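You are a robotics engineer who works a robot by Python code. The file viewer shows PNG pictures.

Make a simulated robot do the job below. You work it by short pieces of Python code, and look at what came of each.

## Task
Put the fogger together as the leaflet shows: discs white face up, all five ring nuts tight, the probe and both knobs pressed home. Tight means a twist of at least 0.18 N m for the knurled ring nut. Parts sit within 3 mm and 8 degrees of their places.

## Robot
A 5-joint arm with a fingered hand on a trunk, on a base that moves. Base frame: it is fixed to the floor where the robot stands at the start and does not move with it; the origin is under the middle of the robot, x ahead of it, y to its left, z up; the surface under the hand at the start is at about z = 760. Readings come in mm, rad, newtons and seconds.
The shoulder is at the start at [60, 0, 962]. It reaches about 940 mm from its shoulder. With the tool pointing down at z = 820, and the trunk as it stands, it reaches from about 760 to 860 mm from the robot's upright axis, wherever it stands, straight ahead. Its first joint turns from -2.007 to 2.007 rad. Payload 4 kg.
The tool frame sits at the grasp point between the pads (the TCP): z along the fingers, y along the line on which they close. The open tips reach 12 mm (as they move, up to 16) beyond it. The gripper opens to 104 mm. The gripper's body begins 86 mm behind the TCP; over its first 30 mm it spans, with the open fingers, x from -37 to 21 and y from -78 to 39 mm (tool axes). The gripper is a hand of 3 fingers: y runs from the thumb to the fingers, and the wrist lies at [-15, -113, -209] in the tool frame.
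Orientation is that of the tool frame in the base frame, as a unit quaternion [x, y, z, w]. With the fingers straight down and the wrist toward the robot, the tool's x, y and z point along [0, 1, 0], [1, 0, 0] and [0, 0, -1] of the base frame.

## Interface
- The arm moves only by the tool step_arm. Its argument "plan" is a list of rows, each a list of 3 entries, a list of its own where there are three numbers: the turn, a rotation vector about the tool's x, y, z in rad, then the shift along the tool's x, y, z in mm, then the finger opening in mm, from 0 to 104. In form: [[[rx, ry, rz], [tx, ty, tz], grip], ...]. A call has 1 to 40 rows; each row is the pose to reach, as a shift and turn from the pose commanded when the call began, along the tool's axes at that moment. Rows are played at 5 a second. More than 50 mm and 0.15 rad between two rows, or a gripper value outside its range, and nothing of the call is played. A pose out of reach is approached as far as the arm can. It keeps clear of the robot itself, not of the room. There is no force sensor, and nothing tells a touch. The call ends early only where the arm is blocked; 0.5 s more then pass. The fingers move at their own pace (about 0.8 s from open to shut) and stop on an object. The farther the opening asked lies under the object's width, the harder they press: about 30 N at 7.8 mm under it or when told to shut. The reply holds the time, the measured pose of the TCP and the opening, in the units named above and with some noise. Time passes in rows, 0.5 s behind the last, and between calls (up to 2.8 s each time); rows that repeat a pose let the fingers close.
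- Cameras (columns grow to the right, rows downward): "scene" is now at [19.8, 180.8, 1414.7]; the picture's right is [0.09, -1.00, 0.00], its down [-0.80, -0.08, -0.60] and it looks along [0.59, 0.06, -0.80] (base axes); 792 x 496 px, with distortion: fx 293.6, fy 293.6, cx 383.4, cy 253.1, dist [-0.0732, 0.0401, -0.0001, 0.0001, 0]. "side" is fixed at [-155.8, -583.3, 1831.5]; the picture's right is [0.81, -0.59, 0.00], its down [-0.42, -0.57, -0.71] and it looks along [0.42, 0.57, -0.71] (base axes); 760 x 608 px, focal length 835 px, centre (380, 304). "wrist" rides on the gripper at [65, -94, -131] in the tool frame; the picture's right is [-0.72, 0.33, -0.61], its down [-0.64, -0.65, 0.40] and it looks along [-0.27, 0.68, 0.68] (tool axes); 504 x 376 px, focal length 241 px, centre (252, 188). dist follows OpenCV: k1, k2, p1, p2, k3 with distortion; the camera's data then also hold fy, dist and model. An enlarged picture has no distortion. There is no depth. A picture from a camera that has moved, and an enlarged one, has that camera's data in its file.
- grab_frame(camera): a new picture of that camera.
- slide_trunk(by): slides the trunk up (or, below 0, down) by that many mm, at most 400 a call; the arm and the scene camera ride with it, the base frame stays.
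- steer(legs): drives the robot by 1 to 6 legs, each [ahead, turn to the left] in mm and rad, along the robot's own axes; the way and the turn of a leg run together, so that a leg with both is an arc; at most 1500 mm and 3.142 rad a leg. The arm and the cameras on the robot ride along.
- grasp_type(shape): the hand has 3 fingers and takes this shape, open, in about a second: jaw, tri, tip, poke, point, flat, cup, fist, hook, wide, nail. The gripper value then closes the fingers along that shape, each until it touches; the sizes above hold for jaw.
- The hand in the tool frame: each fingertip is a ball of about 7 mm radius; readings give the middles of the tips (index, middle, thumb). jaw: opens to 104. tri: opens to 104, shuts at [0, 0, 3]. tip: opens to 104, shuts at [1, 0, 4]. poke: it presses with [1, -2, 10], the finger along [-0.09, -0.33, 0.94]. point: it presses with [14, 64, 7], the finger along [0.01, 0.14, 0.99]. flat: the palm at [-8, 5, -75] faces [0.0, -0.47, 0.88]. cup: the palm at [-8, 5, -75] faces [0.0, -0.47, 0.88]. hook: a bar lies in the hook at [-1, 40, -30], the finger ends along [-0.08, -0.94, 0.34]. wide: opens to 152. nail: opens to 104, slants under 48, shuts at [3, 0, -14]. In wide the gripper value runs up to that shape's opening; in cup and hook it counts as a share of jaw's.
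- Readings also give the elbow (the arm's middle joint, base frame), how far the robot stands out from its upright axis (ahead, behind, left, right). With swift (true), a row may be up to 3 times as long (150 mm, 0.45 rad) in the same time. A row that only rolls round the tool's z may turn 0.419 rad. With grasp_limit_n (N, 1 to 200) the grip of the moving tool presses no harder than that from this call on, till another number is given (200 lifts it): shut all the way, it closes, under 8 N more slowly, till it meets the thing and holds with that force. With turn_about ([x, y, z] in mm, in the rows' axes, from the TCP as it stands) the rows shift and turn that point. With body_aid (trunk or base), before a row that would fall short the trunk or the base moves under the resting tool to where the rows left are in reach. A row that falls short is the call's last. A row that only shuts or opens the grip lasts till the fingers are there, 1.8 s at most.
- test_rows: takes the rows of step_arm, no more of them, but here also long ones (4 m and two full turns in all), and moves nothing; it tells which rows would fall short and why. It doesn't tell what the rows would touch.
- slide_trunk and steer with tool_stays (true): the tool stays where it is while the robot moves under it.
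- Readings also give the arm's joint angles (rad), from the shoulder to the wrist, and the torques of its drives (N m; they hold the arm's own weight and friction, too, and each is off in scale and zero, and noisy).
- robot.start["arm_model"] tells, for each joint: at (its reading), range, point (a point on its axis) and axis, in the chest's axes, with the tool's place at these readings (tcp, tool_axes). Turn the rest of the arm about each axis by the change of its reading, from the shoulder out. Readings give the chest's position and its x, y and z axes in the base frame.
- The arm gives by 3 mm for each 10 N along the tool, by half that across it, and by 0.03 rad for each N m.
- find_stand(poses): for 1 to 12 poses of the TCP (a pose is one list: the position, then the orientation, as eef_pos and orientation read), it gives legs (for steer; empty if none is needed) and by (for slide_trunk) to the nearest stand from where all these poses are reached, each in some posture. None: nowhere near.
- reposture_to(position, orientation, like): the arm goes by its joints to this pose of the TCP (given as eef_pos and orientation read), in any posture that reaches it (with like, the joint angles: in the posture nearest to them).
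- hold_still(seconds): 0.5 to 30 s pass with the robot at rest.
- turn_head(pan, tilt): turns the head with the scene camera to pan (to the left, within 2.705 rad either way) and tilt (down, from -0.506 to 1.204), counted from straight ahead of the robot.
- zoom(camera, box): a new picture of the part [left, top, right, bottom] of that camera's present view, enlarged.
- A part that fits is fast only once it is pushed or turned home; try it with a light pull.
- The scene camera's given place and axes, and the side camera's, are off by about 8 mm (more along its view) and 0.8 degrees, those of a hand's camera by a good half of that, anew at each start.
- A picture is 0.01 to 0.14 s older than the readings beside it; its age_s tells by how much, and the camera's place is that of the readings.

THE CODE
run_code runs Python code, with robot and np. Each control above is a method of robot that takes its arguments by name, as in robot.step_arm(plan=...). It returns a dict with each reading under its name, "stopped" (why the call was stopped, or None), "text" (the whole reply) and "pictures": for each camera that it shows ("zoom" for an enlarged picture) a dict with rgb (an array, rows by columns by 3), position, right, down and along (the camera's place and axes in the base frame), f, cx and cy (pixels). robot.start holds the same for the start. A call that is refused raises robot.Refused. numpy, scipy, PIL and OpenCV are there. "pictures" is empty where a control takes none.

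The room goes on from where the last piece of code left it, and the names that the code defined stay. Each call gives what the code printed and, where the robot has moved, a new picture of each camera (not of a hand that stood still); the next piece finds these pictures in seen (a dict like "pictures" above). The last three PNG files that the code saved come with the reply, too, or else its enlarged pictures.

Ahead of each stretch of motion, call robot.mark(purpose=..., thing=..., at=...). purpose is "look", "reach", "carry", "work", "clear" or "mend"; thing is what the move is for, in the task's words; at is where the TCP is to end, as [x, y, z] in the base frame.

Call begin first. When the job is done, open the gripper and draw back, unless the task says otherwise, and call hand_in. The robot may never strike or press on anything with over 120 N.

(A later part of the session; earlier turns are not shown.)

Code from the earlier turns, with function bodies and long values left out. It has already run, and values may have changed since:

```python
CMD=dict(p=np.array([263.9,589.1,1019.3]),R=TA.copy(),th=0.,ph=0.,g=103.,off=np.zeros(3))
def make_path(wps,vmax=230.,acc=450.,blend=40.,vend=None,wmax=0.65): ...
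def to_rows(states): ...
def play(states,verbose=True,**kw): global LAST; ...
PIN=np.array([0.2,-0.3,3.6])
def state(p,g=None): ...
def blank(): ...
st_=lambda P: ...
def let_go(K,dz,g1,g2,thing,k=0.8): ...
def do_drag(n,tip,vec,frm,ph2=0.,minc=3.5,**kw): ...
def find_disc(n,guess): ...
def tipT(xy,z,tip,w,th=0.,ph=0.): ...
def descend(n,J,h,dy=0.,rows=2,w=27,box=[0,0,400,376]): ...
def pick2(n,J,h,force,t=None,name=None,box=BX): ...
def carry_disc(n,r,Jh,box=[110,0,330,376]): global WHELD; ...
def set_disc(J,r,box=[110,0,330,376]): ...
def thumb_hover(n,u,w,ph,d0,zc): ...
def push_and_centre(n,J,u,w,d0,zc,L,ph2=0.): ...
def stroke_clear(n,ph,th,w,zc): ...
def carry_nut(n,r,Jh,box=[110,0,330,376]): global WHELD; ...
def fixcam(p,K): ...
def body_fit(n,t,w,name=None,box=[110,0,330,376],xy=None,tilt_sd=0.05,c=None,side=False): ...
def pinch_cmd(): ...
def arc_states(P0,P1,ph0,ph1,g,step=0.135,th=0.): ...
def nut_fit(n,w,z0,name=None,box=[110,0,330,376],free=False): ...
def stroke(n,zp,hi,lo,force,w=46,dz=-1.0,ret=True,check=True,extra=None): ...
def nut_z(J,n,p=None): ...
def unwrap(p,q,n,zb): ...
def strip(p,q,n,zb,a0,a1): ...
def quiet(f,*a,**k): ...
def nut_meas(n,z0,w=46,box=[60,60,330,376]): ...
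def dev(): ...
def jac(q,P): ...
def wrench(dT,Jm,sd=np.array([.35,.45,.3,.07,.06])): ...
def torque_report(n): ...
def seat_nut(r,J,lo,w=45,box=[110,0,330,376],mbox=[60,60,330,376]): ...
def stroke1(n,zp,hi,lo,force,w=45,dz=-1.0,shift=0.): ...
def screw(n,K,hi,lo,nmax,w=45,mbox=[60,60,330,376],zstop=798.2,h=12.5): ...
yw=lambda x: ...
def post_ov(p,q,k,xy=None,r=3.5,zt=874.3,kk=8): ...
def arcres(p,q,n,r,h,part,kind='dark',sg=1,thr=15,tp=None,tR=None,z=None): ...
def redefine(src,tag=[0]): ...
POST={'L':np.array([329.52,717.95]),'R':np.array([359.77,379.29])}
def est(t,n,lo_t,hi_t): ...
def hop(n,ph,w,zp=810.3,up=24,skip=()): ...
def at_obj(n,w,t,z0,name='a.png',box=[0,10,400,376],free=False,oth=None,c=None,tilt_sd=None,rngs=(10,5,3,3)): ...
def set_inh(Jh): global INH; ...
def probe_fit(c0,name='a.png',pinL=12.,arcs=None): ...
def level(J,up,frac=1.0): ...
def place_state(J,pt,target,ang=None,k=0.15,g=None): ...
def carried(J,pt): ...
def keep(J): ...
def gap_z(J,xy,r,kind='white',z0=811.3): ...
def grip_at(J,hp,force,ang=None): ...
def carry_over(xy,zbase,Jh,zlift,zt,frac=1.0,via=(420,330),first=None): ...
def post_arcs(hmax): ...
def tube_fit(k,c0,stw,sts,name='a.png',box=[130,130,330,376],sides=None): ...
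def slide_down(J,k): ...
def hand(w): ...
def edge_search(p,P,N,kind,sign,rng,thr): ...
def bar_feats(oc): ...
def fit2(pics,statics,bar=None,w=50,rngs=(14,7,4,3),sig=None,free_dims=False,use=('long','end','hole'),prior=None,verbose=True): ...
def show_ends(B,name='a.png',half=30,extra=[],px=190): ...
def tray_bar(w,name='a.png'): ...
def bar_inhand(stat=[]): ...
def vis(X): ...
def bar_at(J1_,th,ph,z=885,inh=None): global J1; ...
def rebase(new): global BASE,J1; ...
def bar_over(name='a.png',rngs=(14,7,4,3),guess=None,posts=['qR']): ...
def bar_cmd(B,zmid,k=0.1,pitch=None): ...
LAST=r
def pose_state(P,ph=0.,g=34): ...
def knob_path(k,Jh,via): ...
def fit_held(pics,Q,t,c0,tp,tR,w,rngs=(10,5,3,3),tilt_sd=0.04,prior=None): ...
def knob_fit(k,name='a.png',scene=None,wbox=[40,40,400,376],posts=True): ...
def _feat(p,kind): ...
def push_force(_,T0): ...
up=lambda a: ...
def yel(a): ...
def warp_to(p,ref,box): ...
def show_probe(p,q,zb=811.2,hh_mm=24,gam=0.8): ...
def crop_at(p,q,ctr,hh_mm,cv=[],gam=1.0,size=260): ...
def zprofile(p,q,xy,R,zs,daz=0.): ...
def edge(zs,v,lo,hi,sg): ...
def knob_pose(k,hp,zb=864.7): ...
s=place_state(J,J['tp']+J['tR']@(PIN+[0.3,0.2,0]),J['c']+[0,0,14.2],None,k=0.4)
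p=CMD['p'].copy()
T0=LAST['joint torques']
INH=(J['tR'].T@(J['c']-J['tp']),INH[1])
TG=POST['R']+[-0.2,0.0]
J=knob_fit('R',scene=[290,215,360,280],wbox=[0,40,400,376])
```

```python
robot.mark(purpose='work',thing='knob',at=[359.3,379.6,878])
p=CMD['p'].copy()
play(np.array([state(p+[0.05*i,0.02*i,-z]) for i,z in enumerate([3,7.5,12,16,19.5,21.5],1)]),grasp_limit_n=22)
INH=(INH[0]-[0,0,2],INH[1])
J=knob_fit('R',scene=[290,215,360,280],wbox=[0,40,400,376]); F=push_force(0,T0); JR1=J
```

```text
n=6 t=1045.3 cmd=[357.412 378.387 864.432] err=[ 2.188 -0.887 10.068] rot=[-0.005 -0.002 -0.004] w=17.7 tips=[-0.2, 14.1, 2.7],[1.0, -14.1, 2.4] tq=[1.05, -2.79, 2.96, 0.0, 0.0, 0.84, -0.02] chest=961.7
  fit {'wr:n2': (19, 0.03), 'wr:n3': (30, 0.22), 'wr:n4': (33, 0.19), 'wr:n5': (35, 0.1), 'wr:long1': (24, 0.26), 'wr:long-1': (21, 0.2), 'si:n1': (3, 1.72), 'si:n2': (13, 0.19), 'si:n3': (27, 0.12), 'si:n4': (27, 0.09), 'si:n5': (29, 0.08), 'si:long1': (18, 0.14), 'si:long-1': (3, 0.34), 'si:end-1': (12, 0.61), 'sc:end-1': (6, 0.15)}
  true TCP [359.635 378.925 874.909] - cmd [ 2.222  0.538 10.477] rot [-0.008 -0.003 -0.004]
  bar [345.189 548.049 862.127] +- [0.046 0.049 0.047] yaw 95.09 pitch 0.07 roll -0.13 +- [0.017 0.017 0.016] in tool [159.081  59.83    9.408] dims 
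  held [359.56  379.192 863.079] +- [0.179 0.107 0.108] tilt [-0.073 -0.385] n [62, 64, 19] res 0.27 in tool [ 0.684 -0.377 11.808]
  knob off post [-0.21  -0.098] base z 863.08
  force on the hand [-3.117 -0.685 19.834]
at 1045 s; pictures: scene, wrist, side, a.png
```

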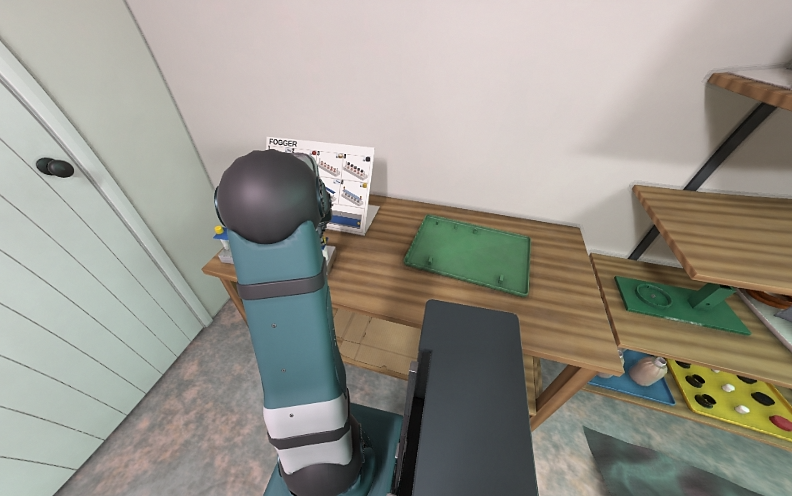

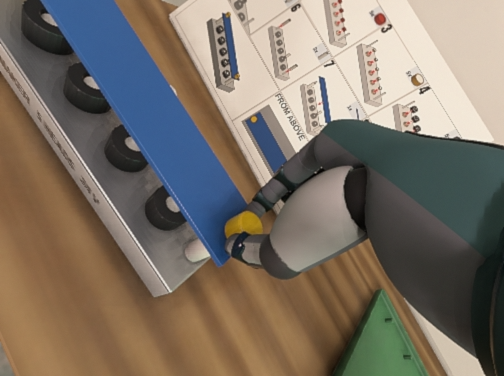

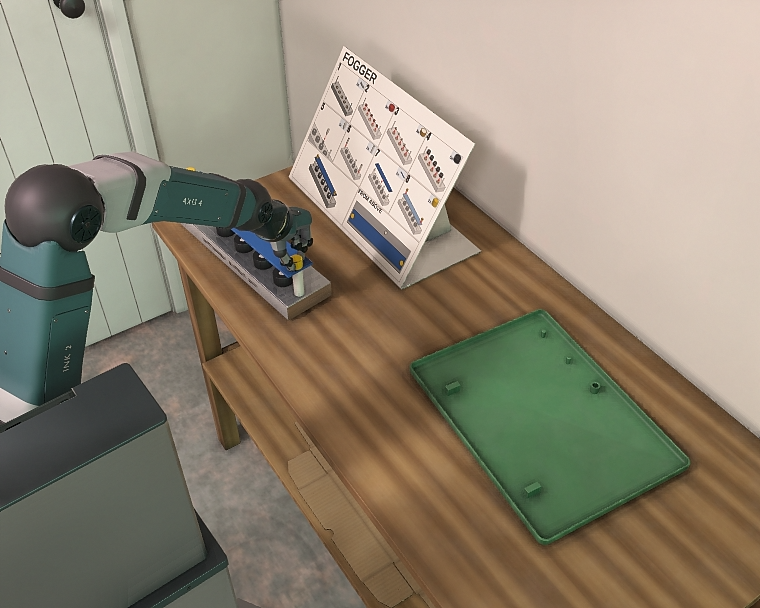

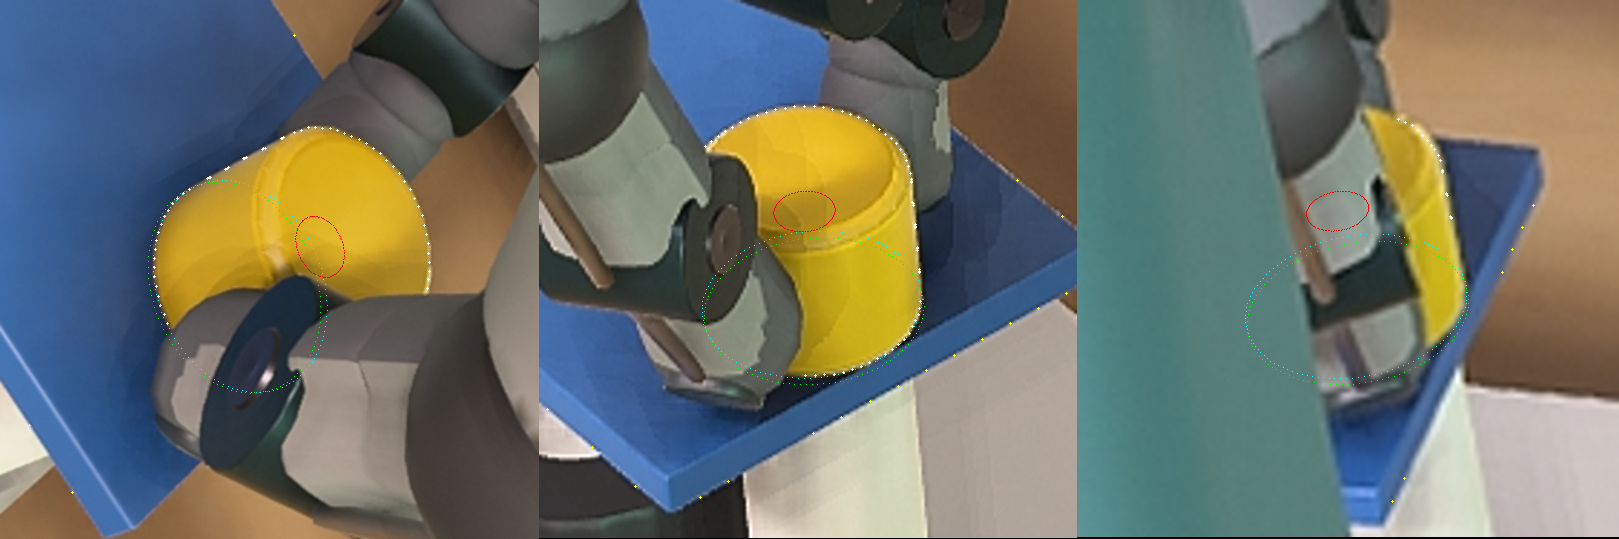

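```python
p=CMD['p'].copy()
play(np.array([state(np.r_[p[:2]+[0.1,-0.2],869.]),state(np.r_[p[:2]+[0.2,-0.4],873.]),state(np.r_[p[:2]+[0.2,-0.5],875.7]),state(np.r_[p[:2]+[0.2,-0.5],877.])]))
INH=(np.array([0.6,-0.3,13.]),INH[1])
J=knob_fit('R',scene=[290,215,360,280],wbox=[0,40,400,376]); F=push_force(0,T0)
```

```text
n=4 t=1046.2 cmd=[357.612 377.887 877.   ] err=[ 1.088  0.413 -1.1  ] rot=[ 0.007 -0.005 -0.005] w=17.3 tips=[-0.2, 14.1, 2.7],[0.6, -15.2, 2.1] tq=[0.59, -15.22, 2.6, -8.07, 0.0, -1.03, 0.21] chest=962.0
  fit {'wr:n2': (18, 0.05), 'wr:n3': (29, 0.08), 'wr:n4': (32, 0.07), 'wr:n5': (35, 0.16), 'wr:long1': (24, 0.26), 'wr:long-1': (21, 0.18), 'si:n2': (17, 0.15), 'si:n3': (27, 0.1), 'si:n4': (27, 0.07), 'si:n5': (29, 0.06), 'si:long1': (20, 0.12), 'si:end-1': (14, 0.59), 'sc:end-1': (7, 0.17)}
  true TCP [359.655 378.885 876.09 ] - cmd [ 2.043  0.998 -0.91 ] rot [ 0.002 -0.004 -0.005]
  bar [345.195 548.048 862.127] +- [0.046 0.049 0.047] yaw 95.09 pitch 0.07 roll -0.13 +- [0.017 0.017 0.016] in tool [159.138  59.987   9.834] dims 
  held [359.57  379.211 863.137] +- [0.176 0.101 0.107] tilt [-0.035 -0.297] n [63, 64, 25] res 0.27 in tool [ 0.791 -0.264 12.93 ]
  knob off post [-0.2   -0.079] base z 863.14
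  force on the hand [ 0.746  0.085 -3.02 ]
at 1046 s; pictures: scene, wrist, side, a.png
```

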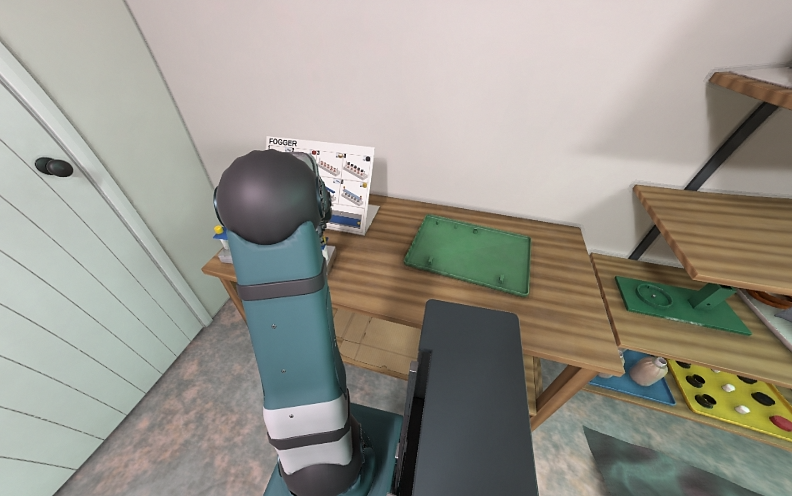

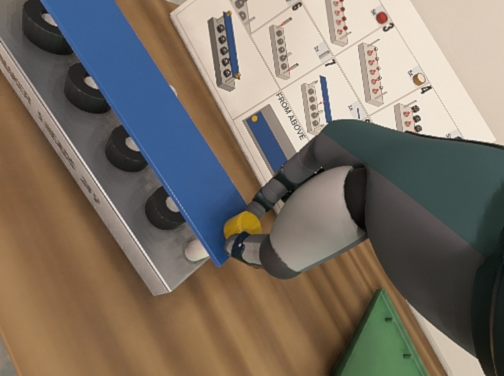

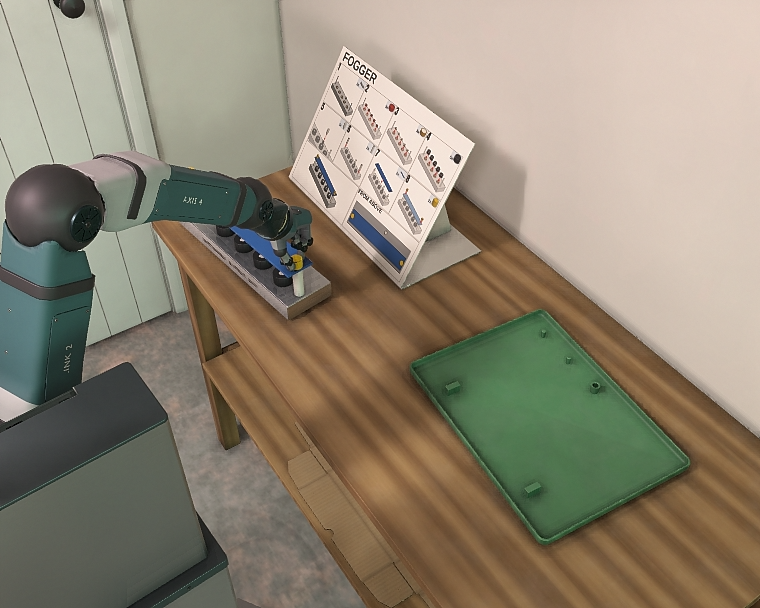

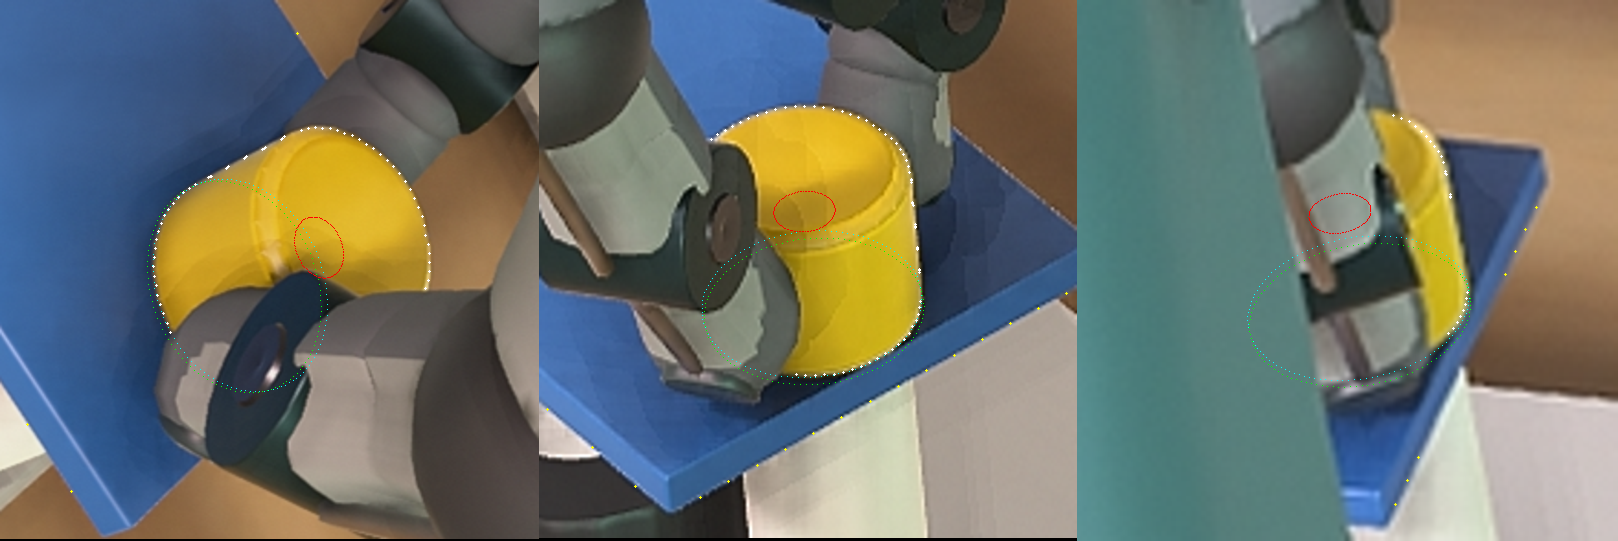

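```python
robot.mark(purpose='clear',thing='knob',at=[359.6,378.9,876.5])
p=np.r_[CMD['p'][:2],875.2]
play(np.array([state(p),state(p,34)]))
J=knob_fit('R',scene=[290,215,360,280],wbox=[0,40,400,376]); JR2=J
```

```text
n=2 t=1047.6 cmd=[357.612 377.887 875.2  ] err=[1.288 1.013 2.5  ] rot=[ 0.007 -0.005 -0.005] w=36.6 tips=[-0.2, 24.0, 3.8],[0.0, -24.5, 2.3] tq=[0.99, -12.7, 2.83, -7.31, 0.04, -0.92, 0.25] chest=962.2
  fit {'wr:n2': (19, 0.09), 'wr:n3': (29, 0.09), 'wr:n4': (32, 0.09), 'wr:n5': (35, 0.1), 'wr:long1': (24, 0.22), 'wr:long-1': (21, 0.11), 'si:n2': (19, 0.15), 'si:n3': (27, 0.1), 'si:n4': (27, 0.07), 'si:n5': (29, 0.07), 'si:long1': (21, 0.14), 'si:end-1': (14, 0.58), 'sc:end-1': (7, 0.06)}
  true TCP [359.824 378.939 877.416] - cmd [2.212 1.052 2.216] rot [ 0.002 -0.004 -0.006]
  bar [345.186 548.047 862.12 ] +- [0.046 0.049 0.047] yaw 95.09 pitch 0.07 roll -0.13 +- [0.017 0.017 0.016] in tool [159.186  59.844  11.148] dims 
  held [359.579 379.225 863.069] +- [0.179 0.111 0.108] tilt [-0.164 -0.275] n [68, 67, 26] res 0.29 in tool [ 0.877 -0.464 14.317]
  knob off post [-0.191 -0.065] base z 863.07
at 1048 s; pictures: scene, wrist, side, a.png
```

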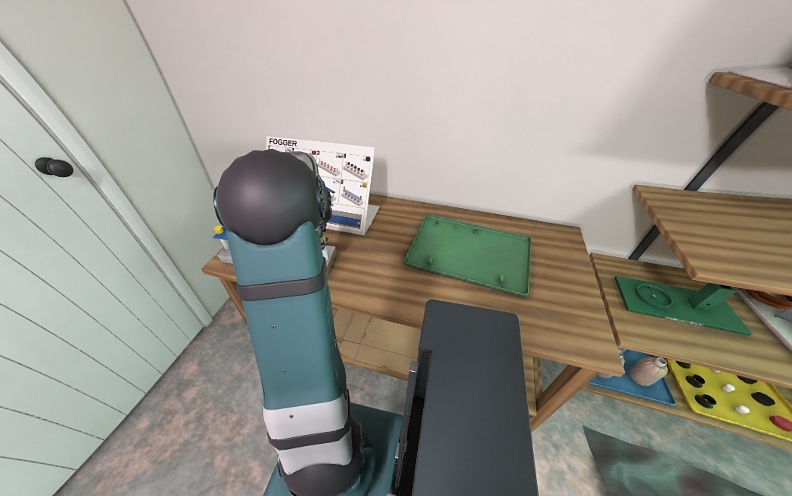

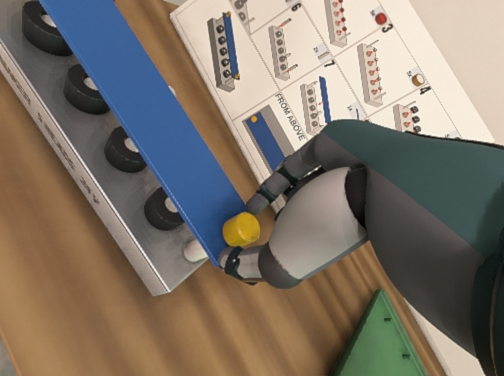

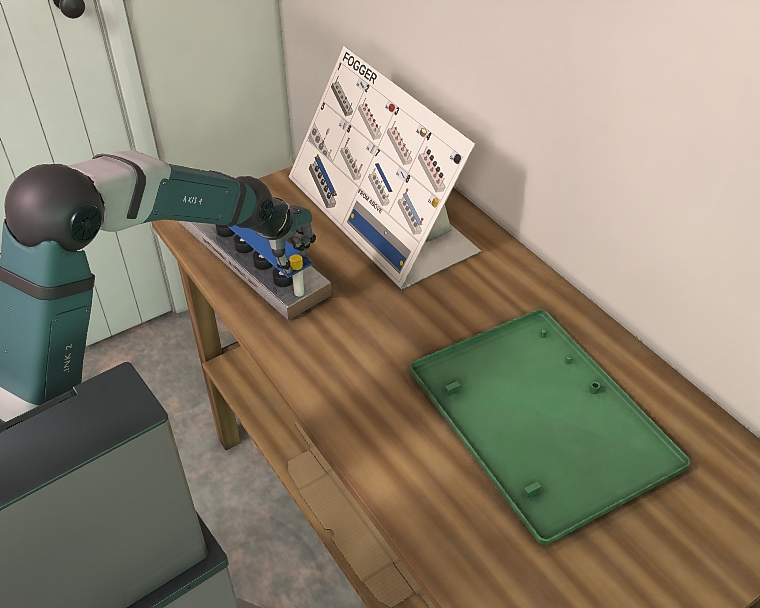

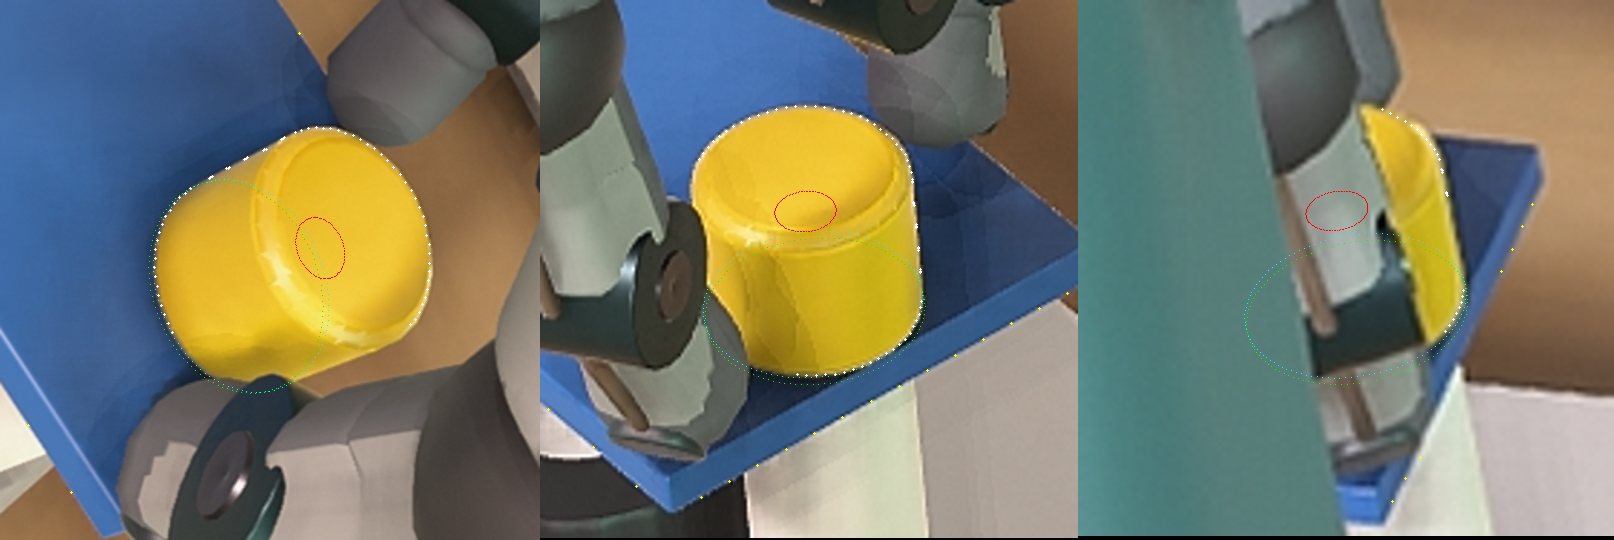

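```python
MEANERR2=np.array([1.5,1.2,0.5]); th,ph=np.radians(-1.4),CMD['ph']
e=knob_pose('L',13.8+1.5,865.); p=CMD['p'].copy()
st=make_path([dict(p=[p[0],p[1],918],v=90,b=16),dict(p=[e[0],e[1],920],th=th,b=18),dict(p=e,v=70)])
rows,poses=to_rows(st); t=robot.test_rows(plan=rows)['text']; print(t[:200]); print(np.round(st[:,[0,1,2,5]]).tolist())
if t.startswith('every row'):
    robot.mark(purpose='mend',thing='knob',at=[329.2,717.6,882.5])
    play(st)
    INH=(CMD['R'].T@(np.r_[POST['L'],865.]-CMD['p']-MEANERR2),INH[1])
    J=knob_fit('L')
```

```text
every row is in reach
fingertips at the last pose, as now bent (base frame): [[343.0, 737.0, 880.0], [331.0, 710.0, 932.0], [313.0, 699.0, 881.0]]
[[358.0, 378.0, 883.0, 34.0], [358.0, 378.0, 901.0, 34.0], [357.0, 384.0, 916.0, 34.0], [355.0, 402.0, 918.0, 34.0], [353.0, 434.0, 918.0, 34.0], [349.0, 478.0, 919.0, 34.0], [345.0, 522.0, 919.0, 34.0], [341.0, 566.0, 919.0, 34.0], [338.0, 609.0, 919.0, 34.0], [334.0, 653.0, 920.0, 34.0], [331.0, 688.0, 920.0, 34.0], [329.0, 707.0, 919.0, 34.0], [328.0, 717.0, 905.0, 34.0], [328.0, 717.0, 891.0, 34.0], [328.0, 717.0, 883.0, 34.0]]
n=15 t=1051.1 cmd=[328.221 716.86  883.411] err=[-0.121  0.94  -1.811] rot=[0.001 0.001 0.   ] w=37.2 tips=[-0.2, 24.0, 3.8],[0.0, -24.5, 2.3] tq=[0.79, -21.38, 3.05, -8.22, 0.05, -1.02, 0.21] chest=962.2
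  fit {'wr:n1': (35, 0.15), 'wr:n2': (11, 0.12), 'wr:long1': (12, 0.29), 'wr:end1': (5, 0.09), 'wr:long-1': (7, 0.28), 'si:n1': (29, 0.08), 'si:n2': (29, 0.15), 'si:n3': (27, 0.08), 'si:n4': (27, 0.07), 'si:n5': (29, 0.1), 'si:long1': (48, 0.13), 'si:end1': (5, 0.21), 'si:long-1': (48, 0.16), 'si:end-1': (14, 0.6)}
  true TCP [329.417 718.03  884.603] - cmd [1.196 1.17  1.192] rot [-0.003 -0.001  0.   ]
  bar [345.188 548.043 862.119] +- [0.044 0.048 0.047] yaw 95.09 pitch 0.07 roll -0.13 +- [0.016 0.017 0.016] in tool [-118.078 -123.211   22.948] dims 
  held [329.684 717.675 864.72 ] +- [0.202 0.163 0.149] tilt [-0.075 -1.149] n [60, 47] res 0.29 in tool [ 0.205 -0.648 19.876]
  knob off post [ 0.164 -0.275] base z 864.72
at 1051 s; pictures: scene, wrist, side, a.png
```

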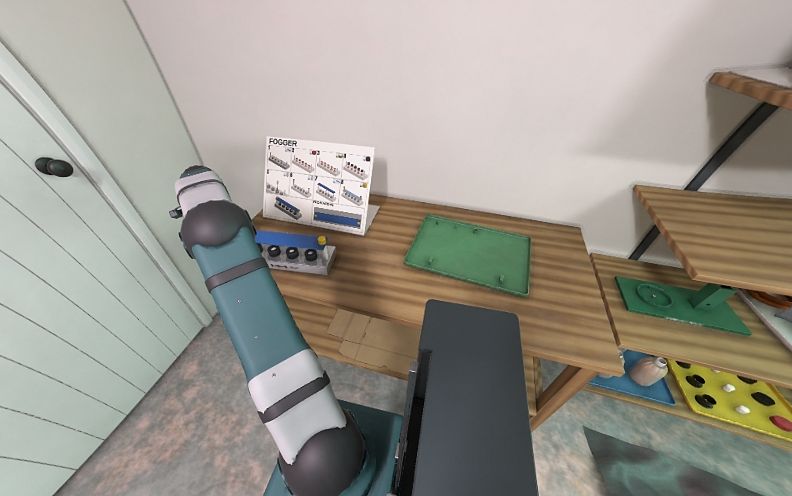

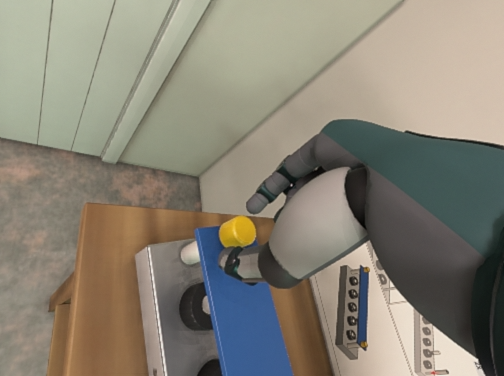

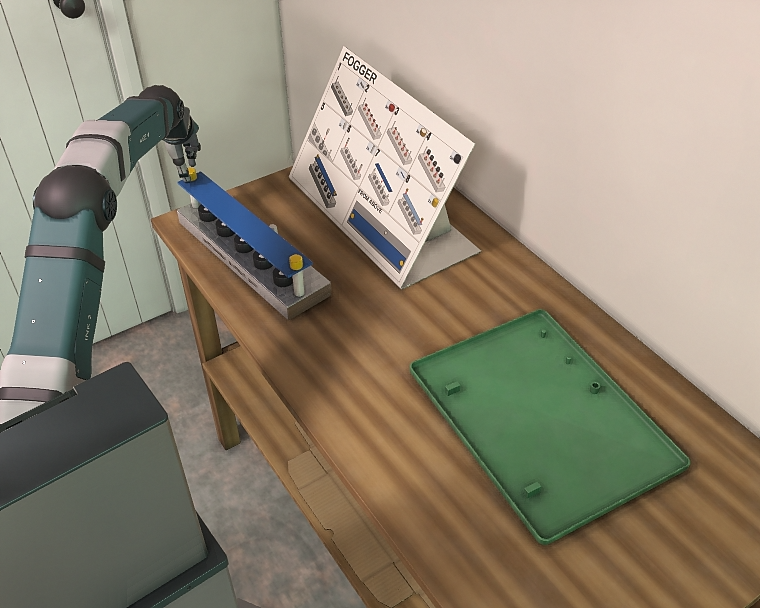

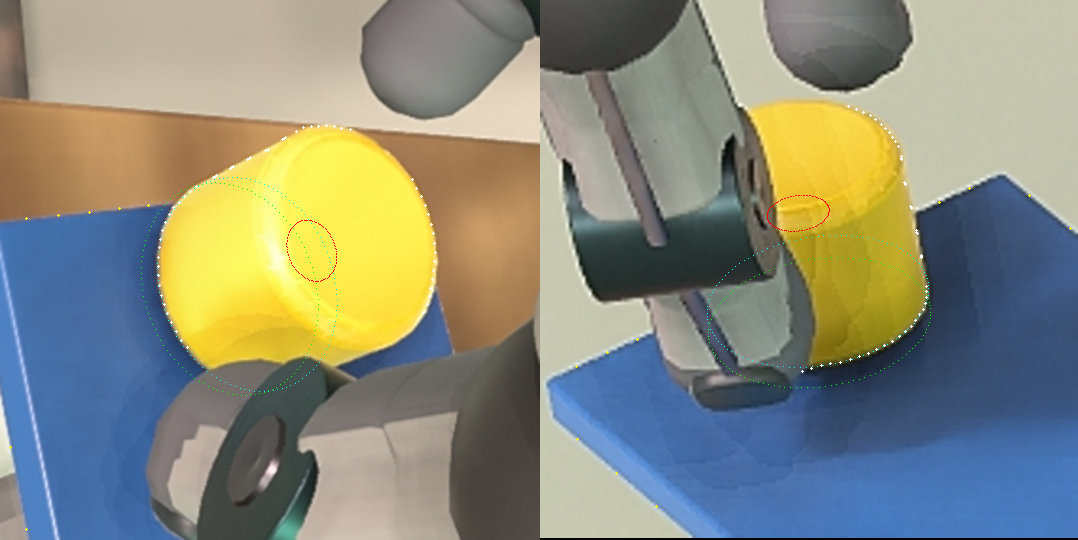

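```python
MEANERR2=np.array([1.5,1.1,0.8])
s=place_state(J,J['tp']+J['tR']@(PIN+[0.2,0.0,0]),J['c']+[0,0,13.6],None,k=0.3)
up_=lambda z: np.r_[s[:3]+[0,0,z],s[3:5],0]
play(np.array([s,up_(0),up_(0),up_(3),up_(8),up_(11.5)]),grasp_limit_n=16)
INH=(np.array([0.4,-0.3,16.]),INH[1])
J=knob_fit('L'); T0=LAST['joint torques']
```

```text
n=6 t=1053.7 cmd=[328.745 716.505 892.364] err=[0.655 0.195 0.636] rot=[-0.001  0.    -0.001] w=17.5 tips=[-1.2, 14.0, 4.1],[-0.5, -15.8, 3.6] tq=[0.83, -20.54, 2.58, -8.21, -0.02, -0.96, 0.11] chest=962.2
  fit {'wr:n1': (35, 0.1), 'wr:n2': (11, 0.07), 'wr:long1': (12, 0.22), 'wr:end1': (7, 0.04), 'wr:long-1': (8, 0.28), 'si:n1': (29, 0.09), 'si:n2': (29, 0.15), 'si:n3': (27, 0.07), 'si:n4': (27, 0.07), 'si:n5': (29, 0.13), 'si:long1': (48, 0.12), 'si:end1': (7, 0.22), 'si:long-1': (48, 0.16), 'si:end-1': (14, 0.62)}
  true TCP [330.557 717.175 892.942] - cmd [1.812 0.671 0.578] rot [-0.    -0.002 -0.001]
  bar [345.194 548.043 862.122] +- [0.044 0.048 0.046] yaw 95.09 pitch 0.07 roll -0.13 +- [0.016 0.017 0.016] in tool [-116.347 -123.426   31.611] dims 
  held [329.142 717.354 876.643] +- [0.199 0.153 0.146] tilt [-0.593 -1.216] n [65, 48] res 0.21 in tool [ 1.75  -1.152 16.227]
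  knob off post [-0.378 -0.596] base z 876.64
at 1054 s; pictures: scene, wrist, side, a.png
```

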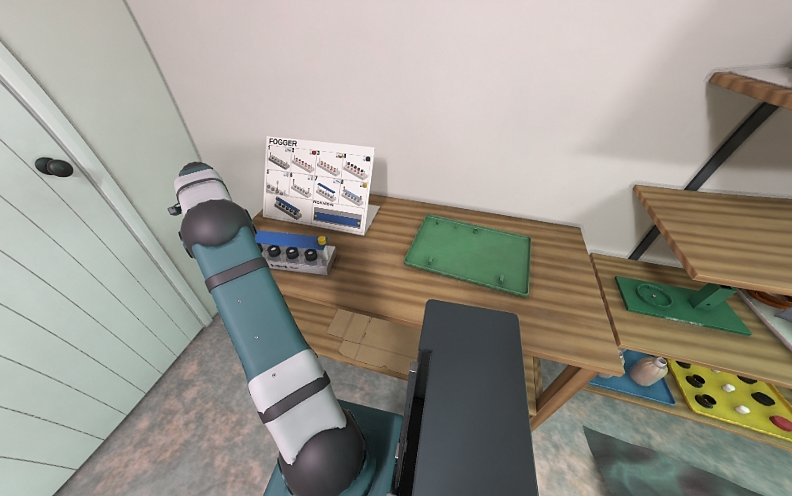

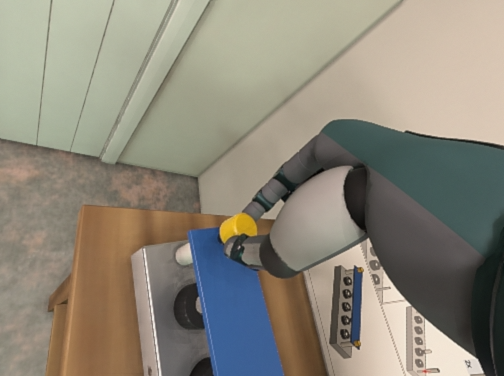

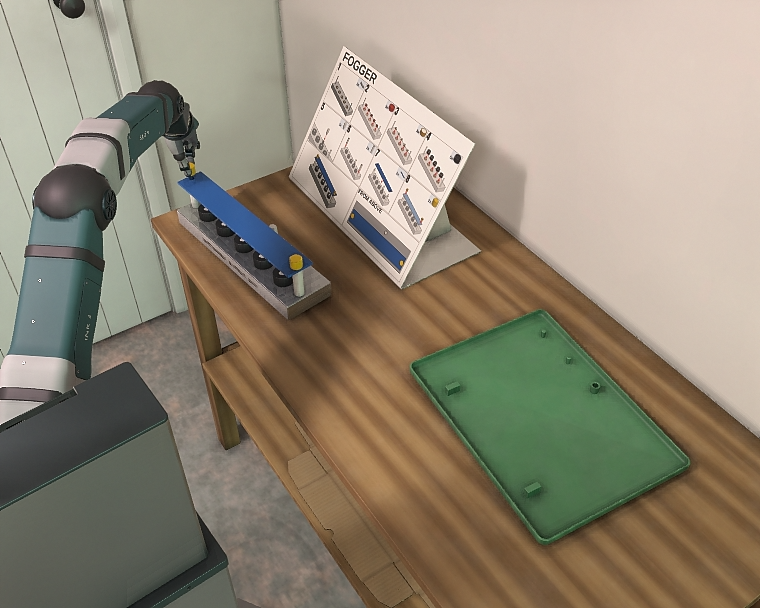

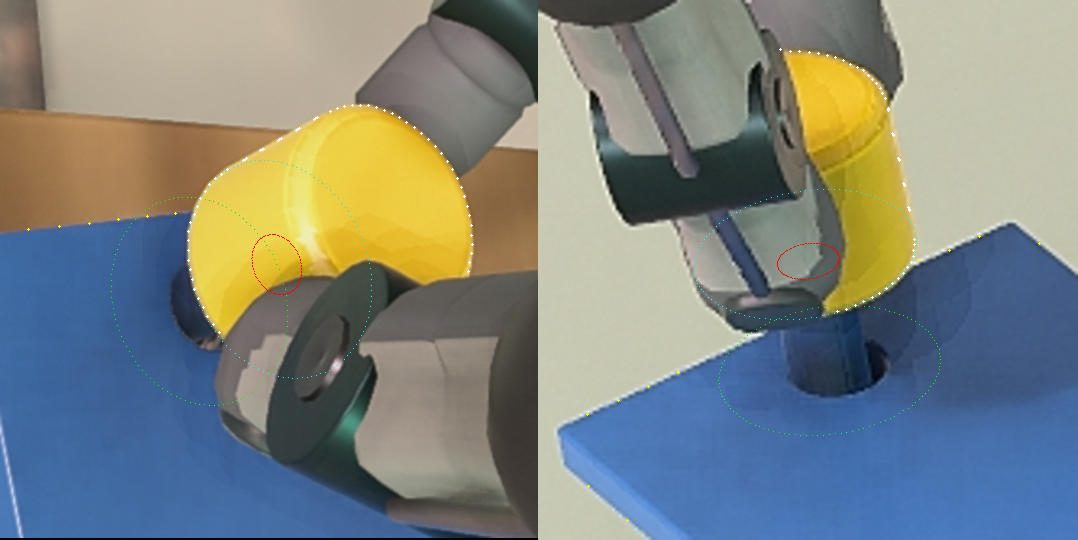

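```python
INH=(J['tR'].T@(J['c']-J['tp']),INH[1]); TG=POST['L']+[-0.2,-0.3]
play(np.array([place_state(J,J['c'],np.r_[TG,874.],k=0.2),place_state(J,J['c'],np.r_[TG,870.5],k=0.2)]))
J=knob_fit('L'); F=push_force(0,T0)
```

```text
n=2 t=1054.6 cmd=[328.985 716.715 886.177] err=[ 0.115 -0.515  0.723] rot=[-0.001  0.    -0.001] w=17.5 tips=[-1.2, 14.0, 4.1],[-0.5, -15.8, 3.6] tq=[0.23, -20.82, 3.41, -7.86, 0.02, -0.61, 0.21] chest=962.2
  fit {'wr:n1': (35, 0.12), 'wr:n2': (11, 0.1), 'wr:long1': (12, 0.16), 'wr:end1': (6, 0.09), 'wr:long-1': (7, 0.65), 'si:n1': (29, 0.09), 'si:n2': (29, 0.18), 'si:n3': (27, 0.11), 'si:n4': (27, 0.07), 'si:n5': (29, 0.1), 'si:long1': (48, 0.12), 'si:end1': (6, 0.27), 'si:long-1': (48, 0.14), 'si:end-1': (14, 0.58)}
  true TCP [329.698 717.096 887.869] - cmd [0.713 0.381 1.692] rot [-0.005 -0.001 -0.001]
  bar [345.186 548.043 862.118] +- [0.044 0.048 0.047] yaw 95.09 pitch 0.07 roll -0.13 +- [0.016 0.017 0.016] in tool [-117.069 -122.894   25.957] dims 
  held [328.922 717.456 871.198] +- [0.202 0.157 0.151] tilt [-0.638 -2.131] n [62, 46] res 0.23 in tool [ 1.363 -0.686 16.622]
  knob off post [-0.598 -0.494] base z 871.2
  force on the hand [ 2.005  0.912 -0.518]
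at 1055 s; pictures: scene, wrist, side, a.png
```

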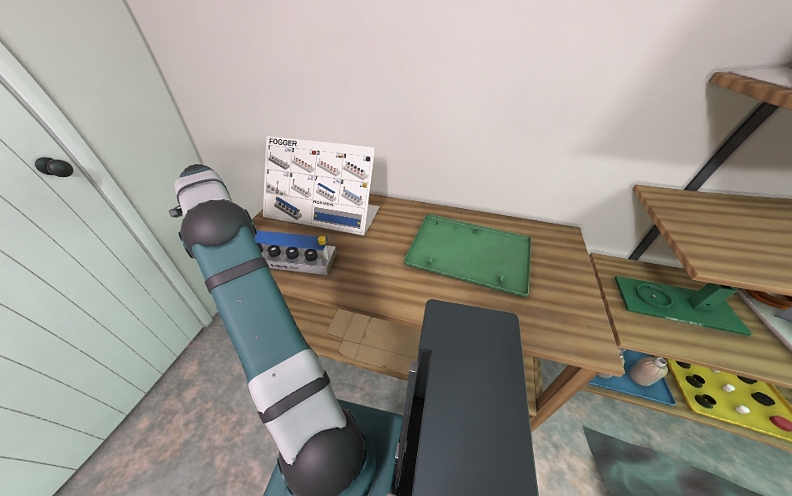

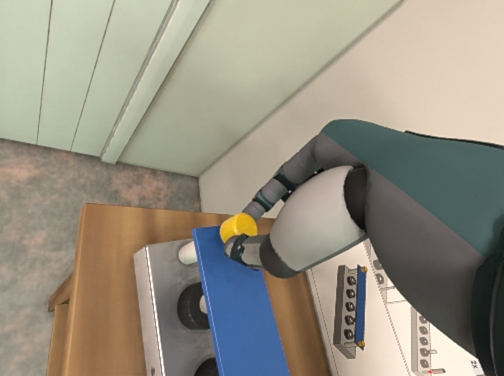

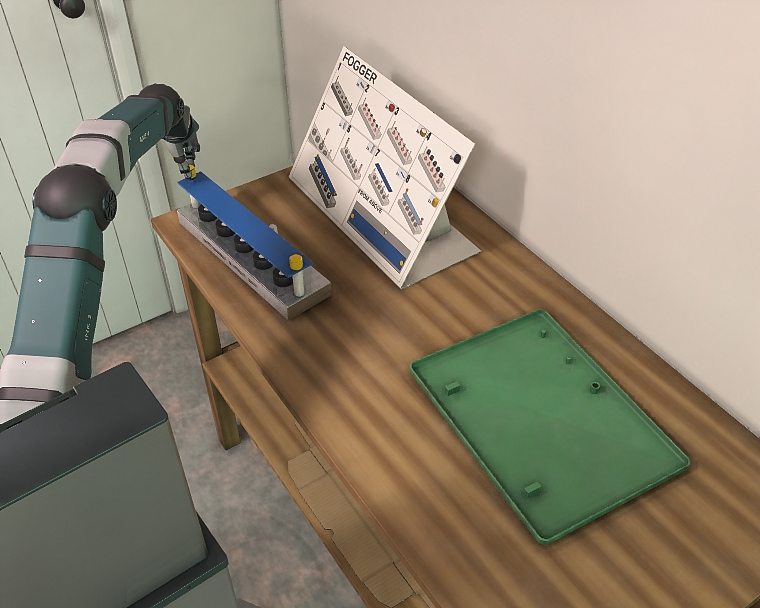

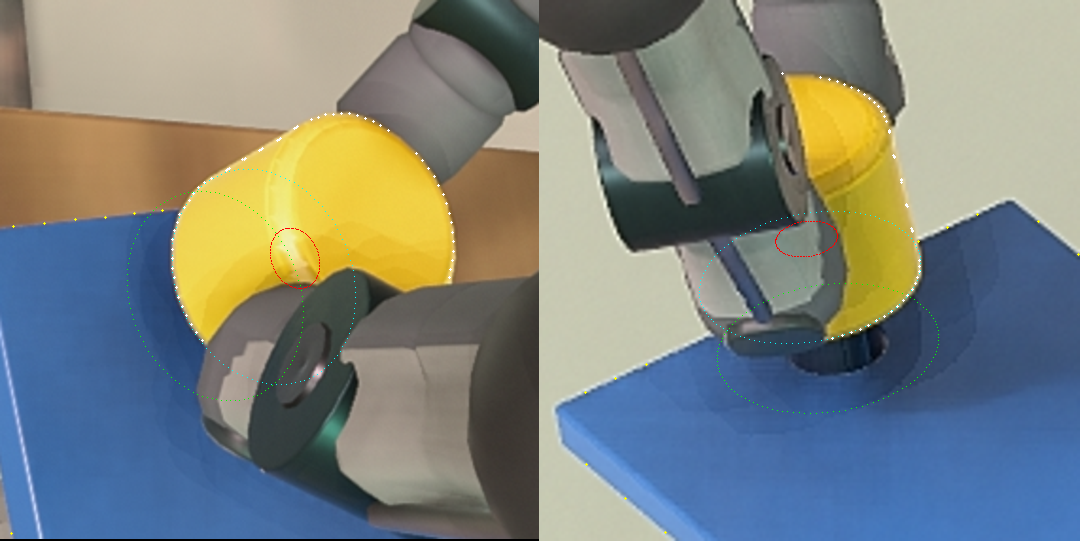

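```python
robot.mark(purpose='work',thing='knob',at=[329.8,717.4,877])
p=CMD['p'].copy()
play(np.array([state(p+[0.1*i,0.03*i,-z]) for i,z in enumerate([3,7.5,12.5,17,20.5,22.5],1)]),grasp_limit_n=24)
INH=(INH[0]-[0,0,3],INH[1])
J=knob_fit('L'); F=push_force(0,T0); JL1=J
```

```text
n=6 t=1056.0 cmd=[329.585 716.895 863.677] err=[-0.285  0.805 11.423] rot=[-0.008  0.     0.001] w=15.7 tips=[0.6, 13.1, 3.1],[0.3, -14.3, 2.4] tq=[0.24, -8.31, 2.81, -0.23, 0.05, 0.41, 0.11] chest=962.4
  fit {'wr:n1': (35, 0.12), 'wr:n2': (12, 0.07), 'wr:long1': (12, 0.24), 'wr:end1': (5, 0.09), 'wr:long-1': (6, 0.43), 'si:n1': (29, 0.08), 'si:n2': (29, 0.14), 'si:n3': (27, 0.1), 'si:n4': (27, 0.07), 'si:n5': (29, 0.1), 'si:long1': (48, 0.12), 'si:end1': (3, 0.44), 'si:long-1': (48, 0.16), 'si:end-1': (14, 0.63)}
  true TCP [330.525 717.648 876.389] - cmd [ 0.94   0.753 12.712] rot [-0.012 -0.001  0.   ]
  bar [345.188 548.044 862.12 ] +- [0.044 0.048 0.047] yaw 95.09 pitch 0.07 roll -0.13 +- [0.016 0.017 0.016] in tool [-117.374 -123.385   13.549] dims 
  held [329.306 717.655 863.569] +- [0.212 0.158 0.158] tilt [ 0.072 -0.609] n [63, 47] res 0.32 in tool [ 1.365 -1.226 12.747]
  knob off post [-0.214 -0.295] base z 863.57
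  force on the hand [-1.286 -2.953 17.645]
at 1056 s; pictures: scene, wrist, side, a.png
```

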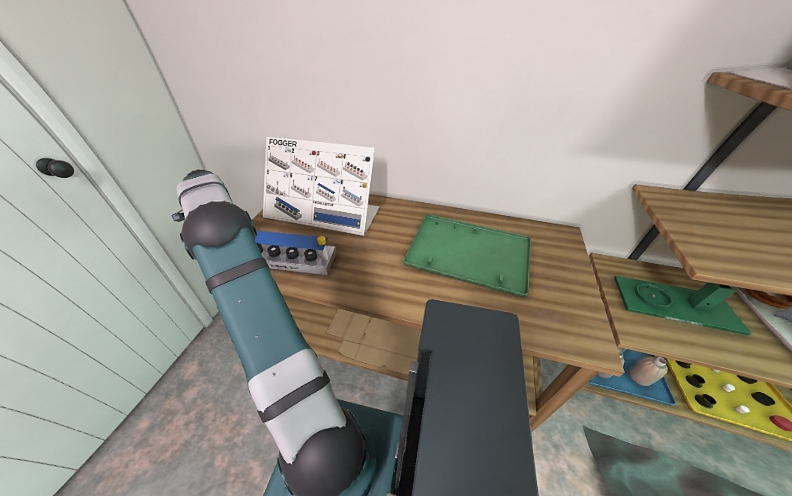

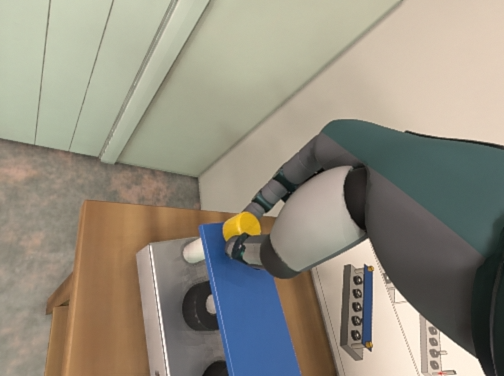

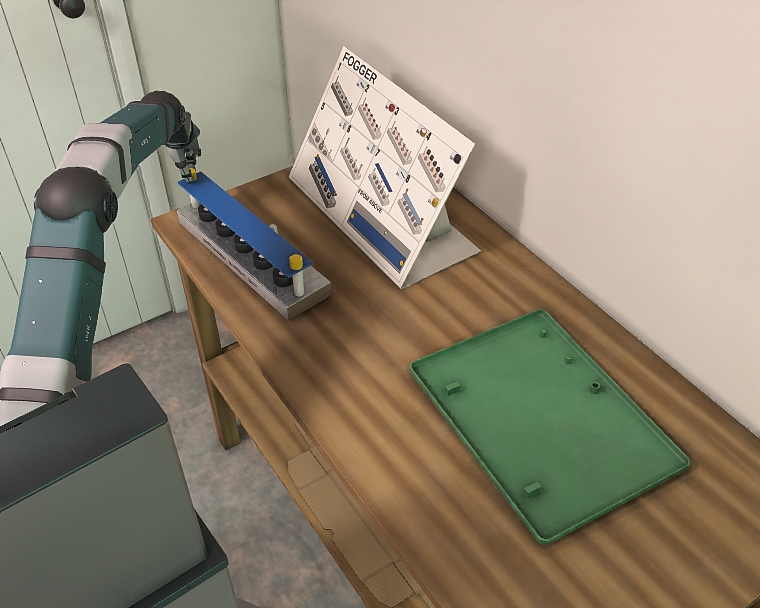

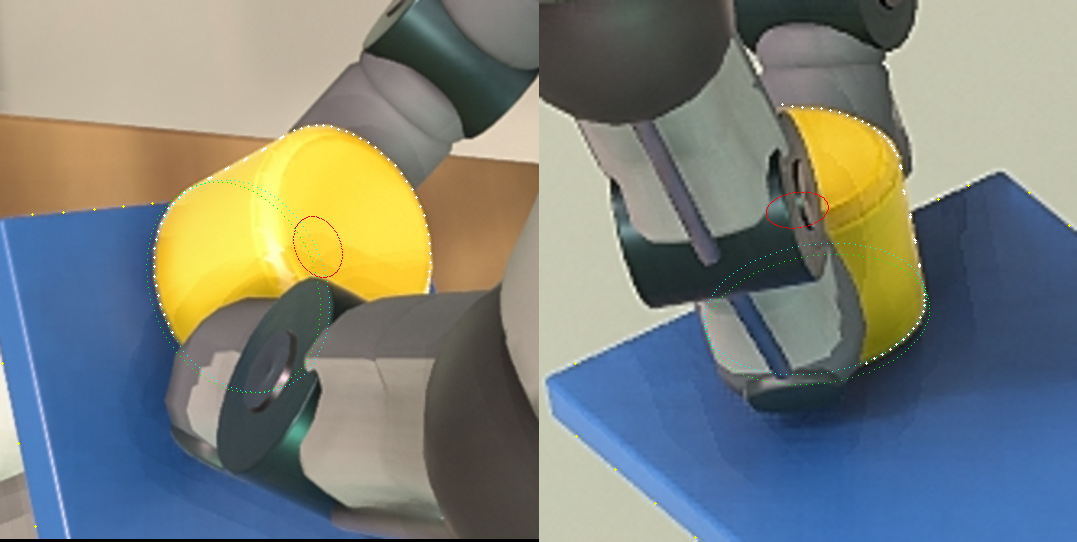

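```python
p=CMD['p'].copy()
play(np.array([state(np.r_[p[:2]+[-0.2,-0.1],869.]),state(np.r_[p[:2]+[-0.4,-0.2],874.]),state(np.r_[p[:2]+[-0.5,-0.3],877.2]),state(np.r_[p[:2]+[-0.5,-0.3],878.7])]))
INH=(np.array([1.2,-1.,13.8]),INH[1])
J=knob_fit('L'); F=push_force(0,T0)
```

```text
n=4 t=1057.0 cmd=[329.085 716.595 878.7  ] err=[-0.185 -0.095 -2.7  ] rot=[ 0.001  0.001 -0.001] w=15.2 tips=[0.6, 13.1, 3.1],[0.3, -14.3, 2.4] tq=[0.23, -23.9, 2.86, -9.59, 0.12, -1.21, 0.22] chest=961.3
  fit {'wr:n1': (35, 0.12), 'wr:n2': (11, 0.14), 'wr:long1': (12, 0.22), 'wr:end1': (5, 0.11), 'wr:long-1': (6, 0.17), 'si:n1': (29, 0.08), 'si:n2': (29, 0.15), 'si:n3': (27, 0.09), 'si:n4': (27, 0.08), 'si:n5': (29, 0.1), 'si:long1': (48, 0.12), 'si:end1': (3, 0.45), 'si:long-1': (48, 0.15), 'si:end-1': (14, 0.62)}
  true TCP [330.733 717.673 876.929] - cmd [ 1.648  1.078 -1.771] rot [-0.001 -0.001 -0.   ]
  bar [345.19  548.043 862.119] +- [0.044 0.048 0.047] yaw 95.09 pitch 0.07 roll -0.13 +- [0.016 0.017 0.016] in tool [-117.157 -123.432   15.537] dims 
  held [329.271 717.636 863.511] +- [0.209 0.158 0.157] tilt [ 0.002 -0.664] n [64, 46] res 0.27 in tool [ 1.55  -1.279 13.346]
  knob off post [-0.249 -0.314] base z 863.51
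  force on the hand [ 1.583  0.479 -4.302]
at 1057 s; pictures: scene, wrist, side, a.png
```

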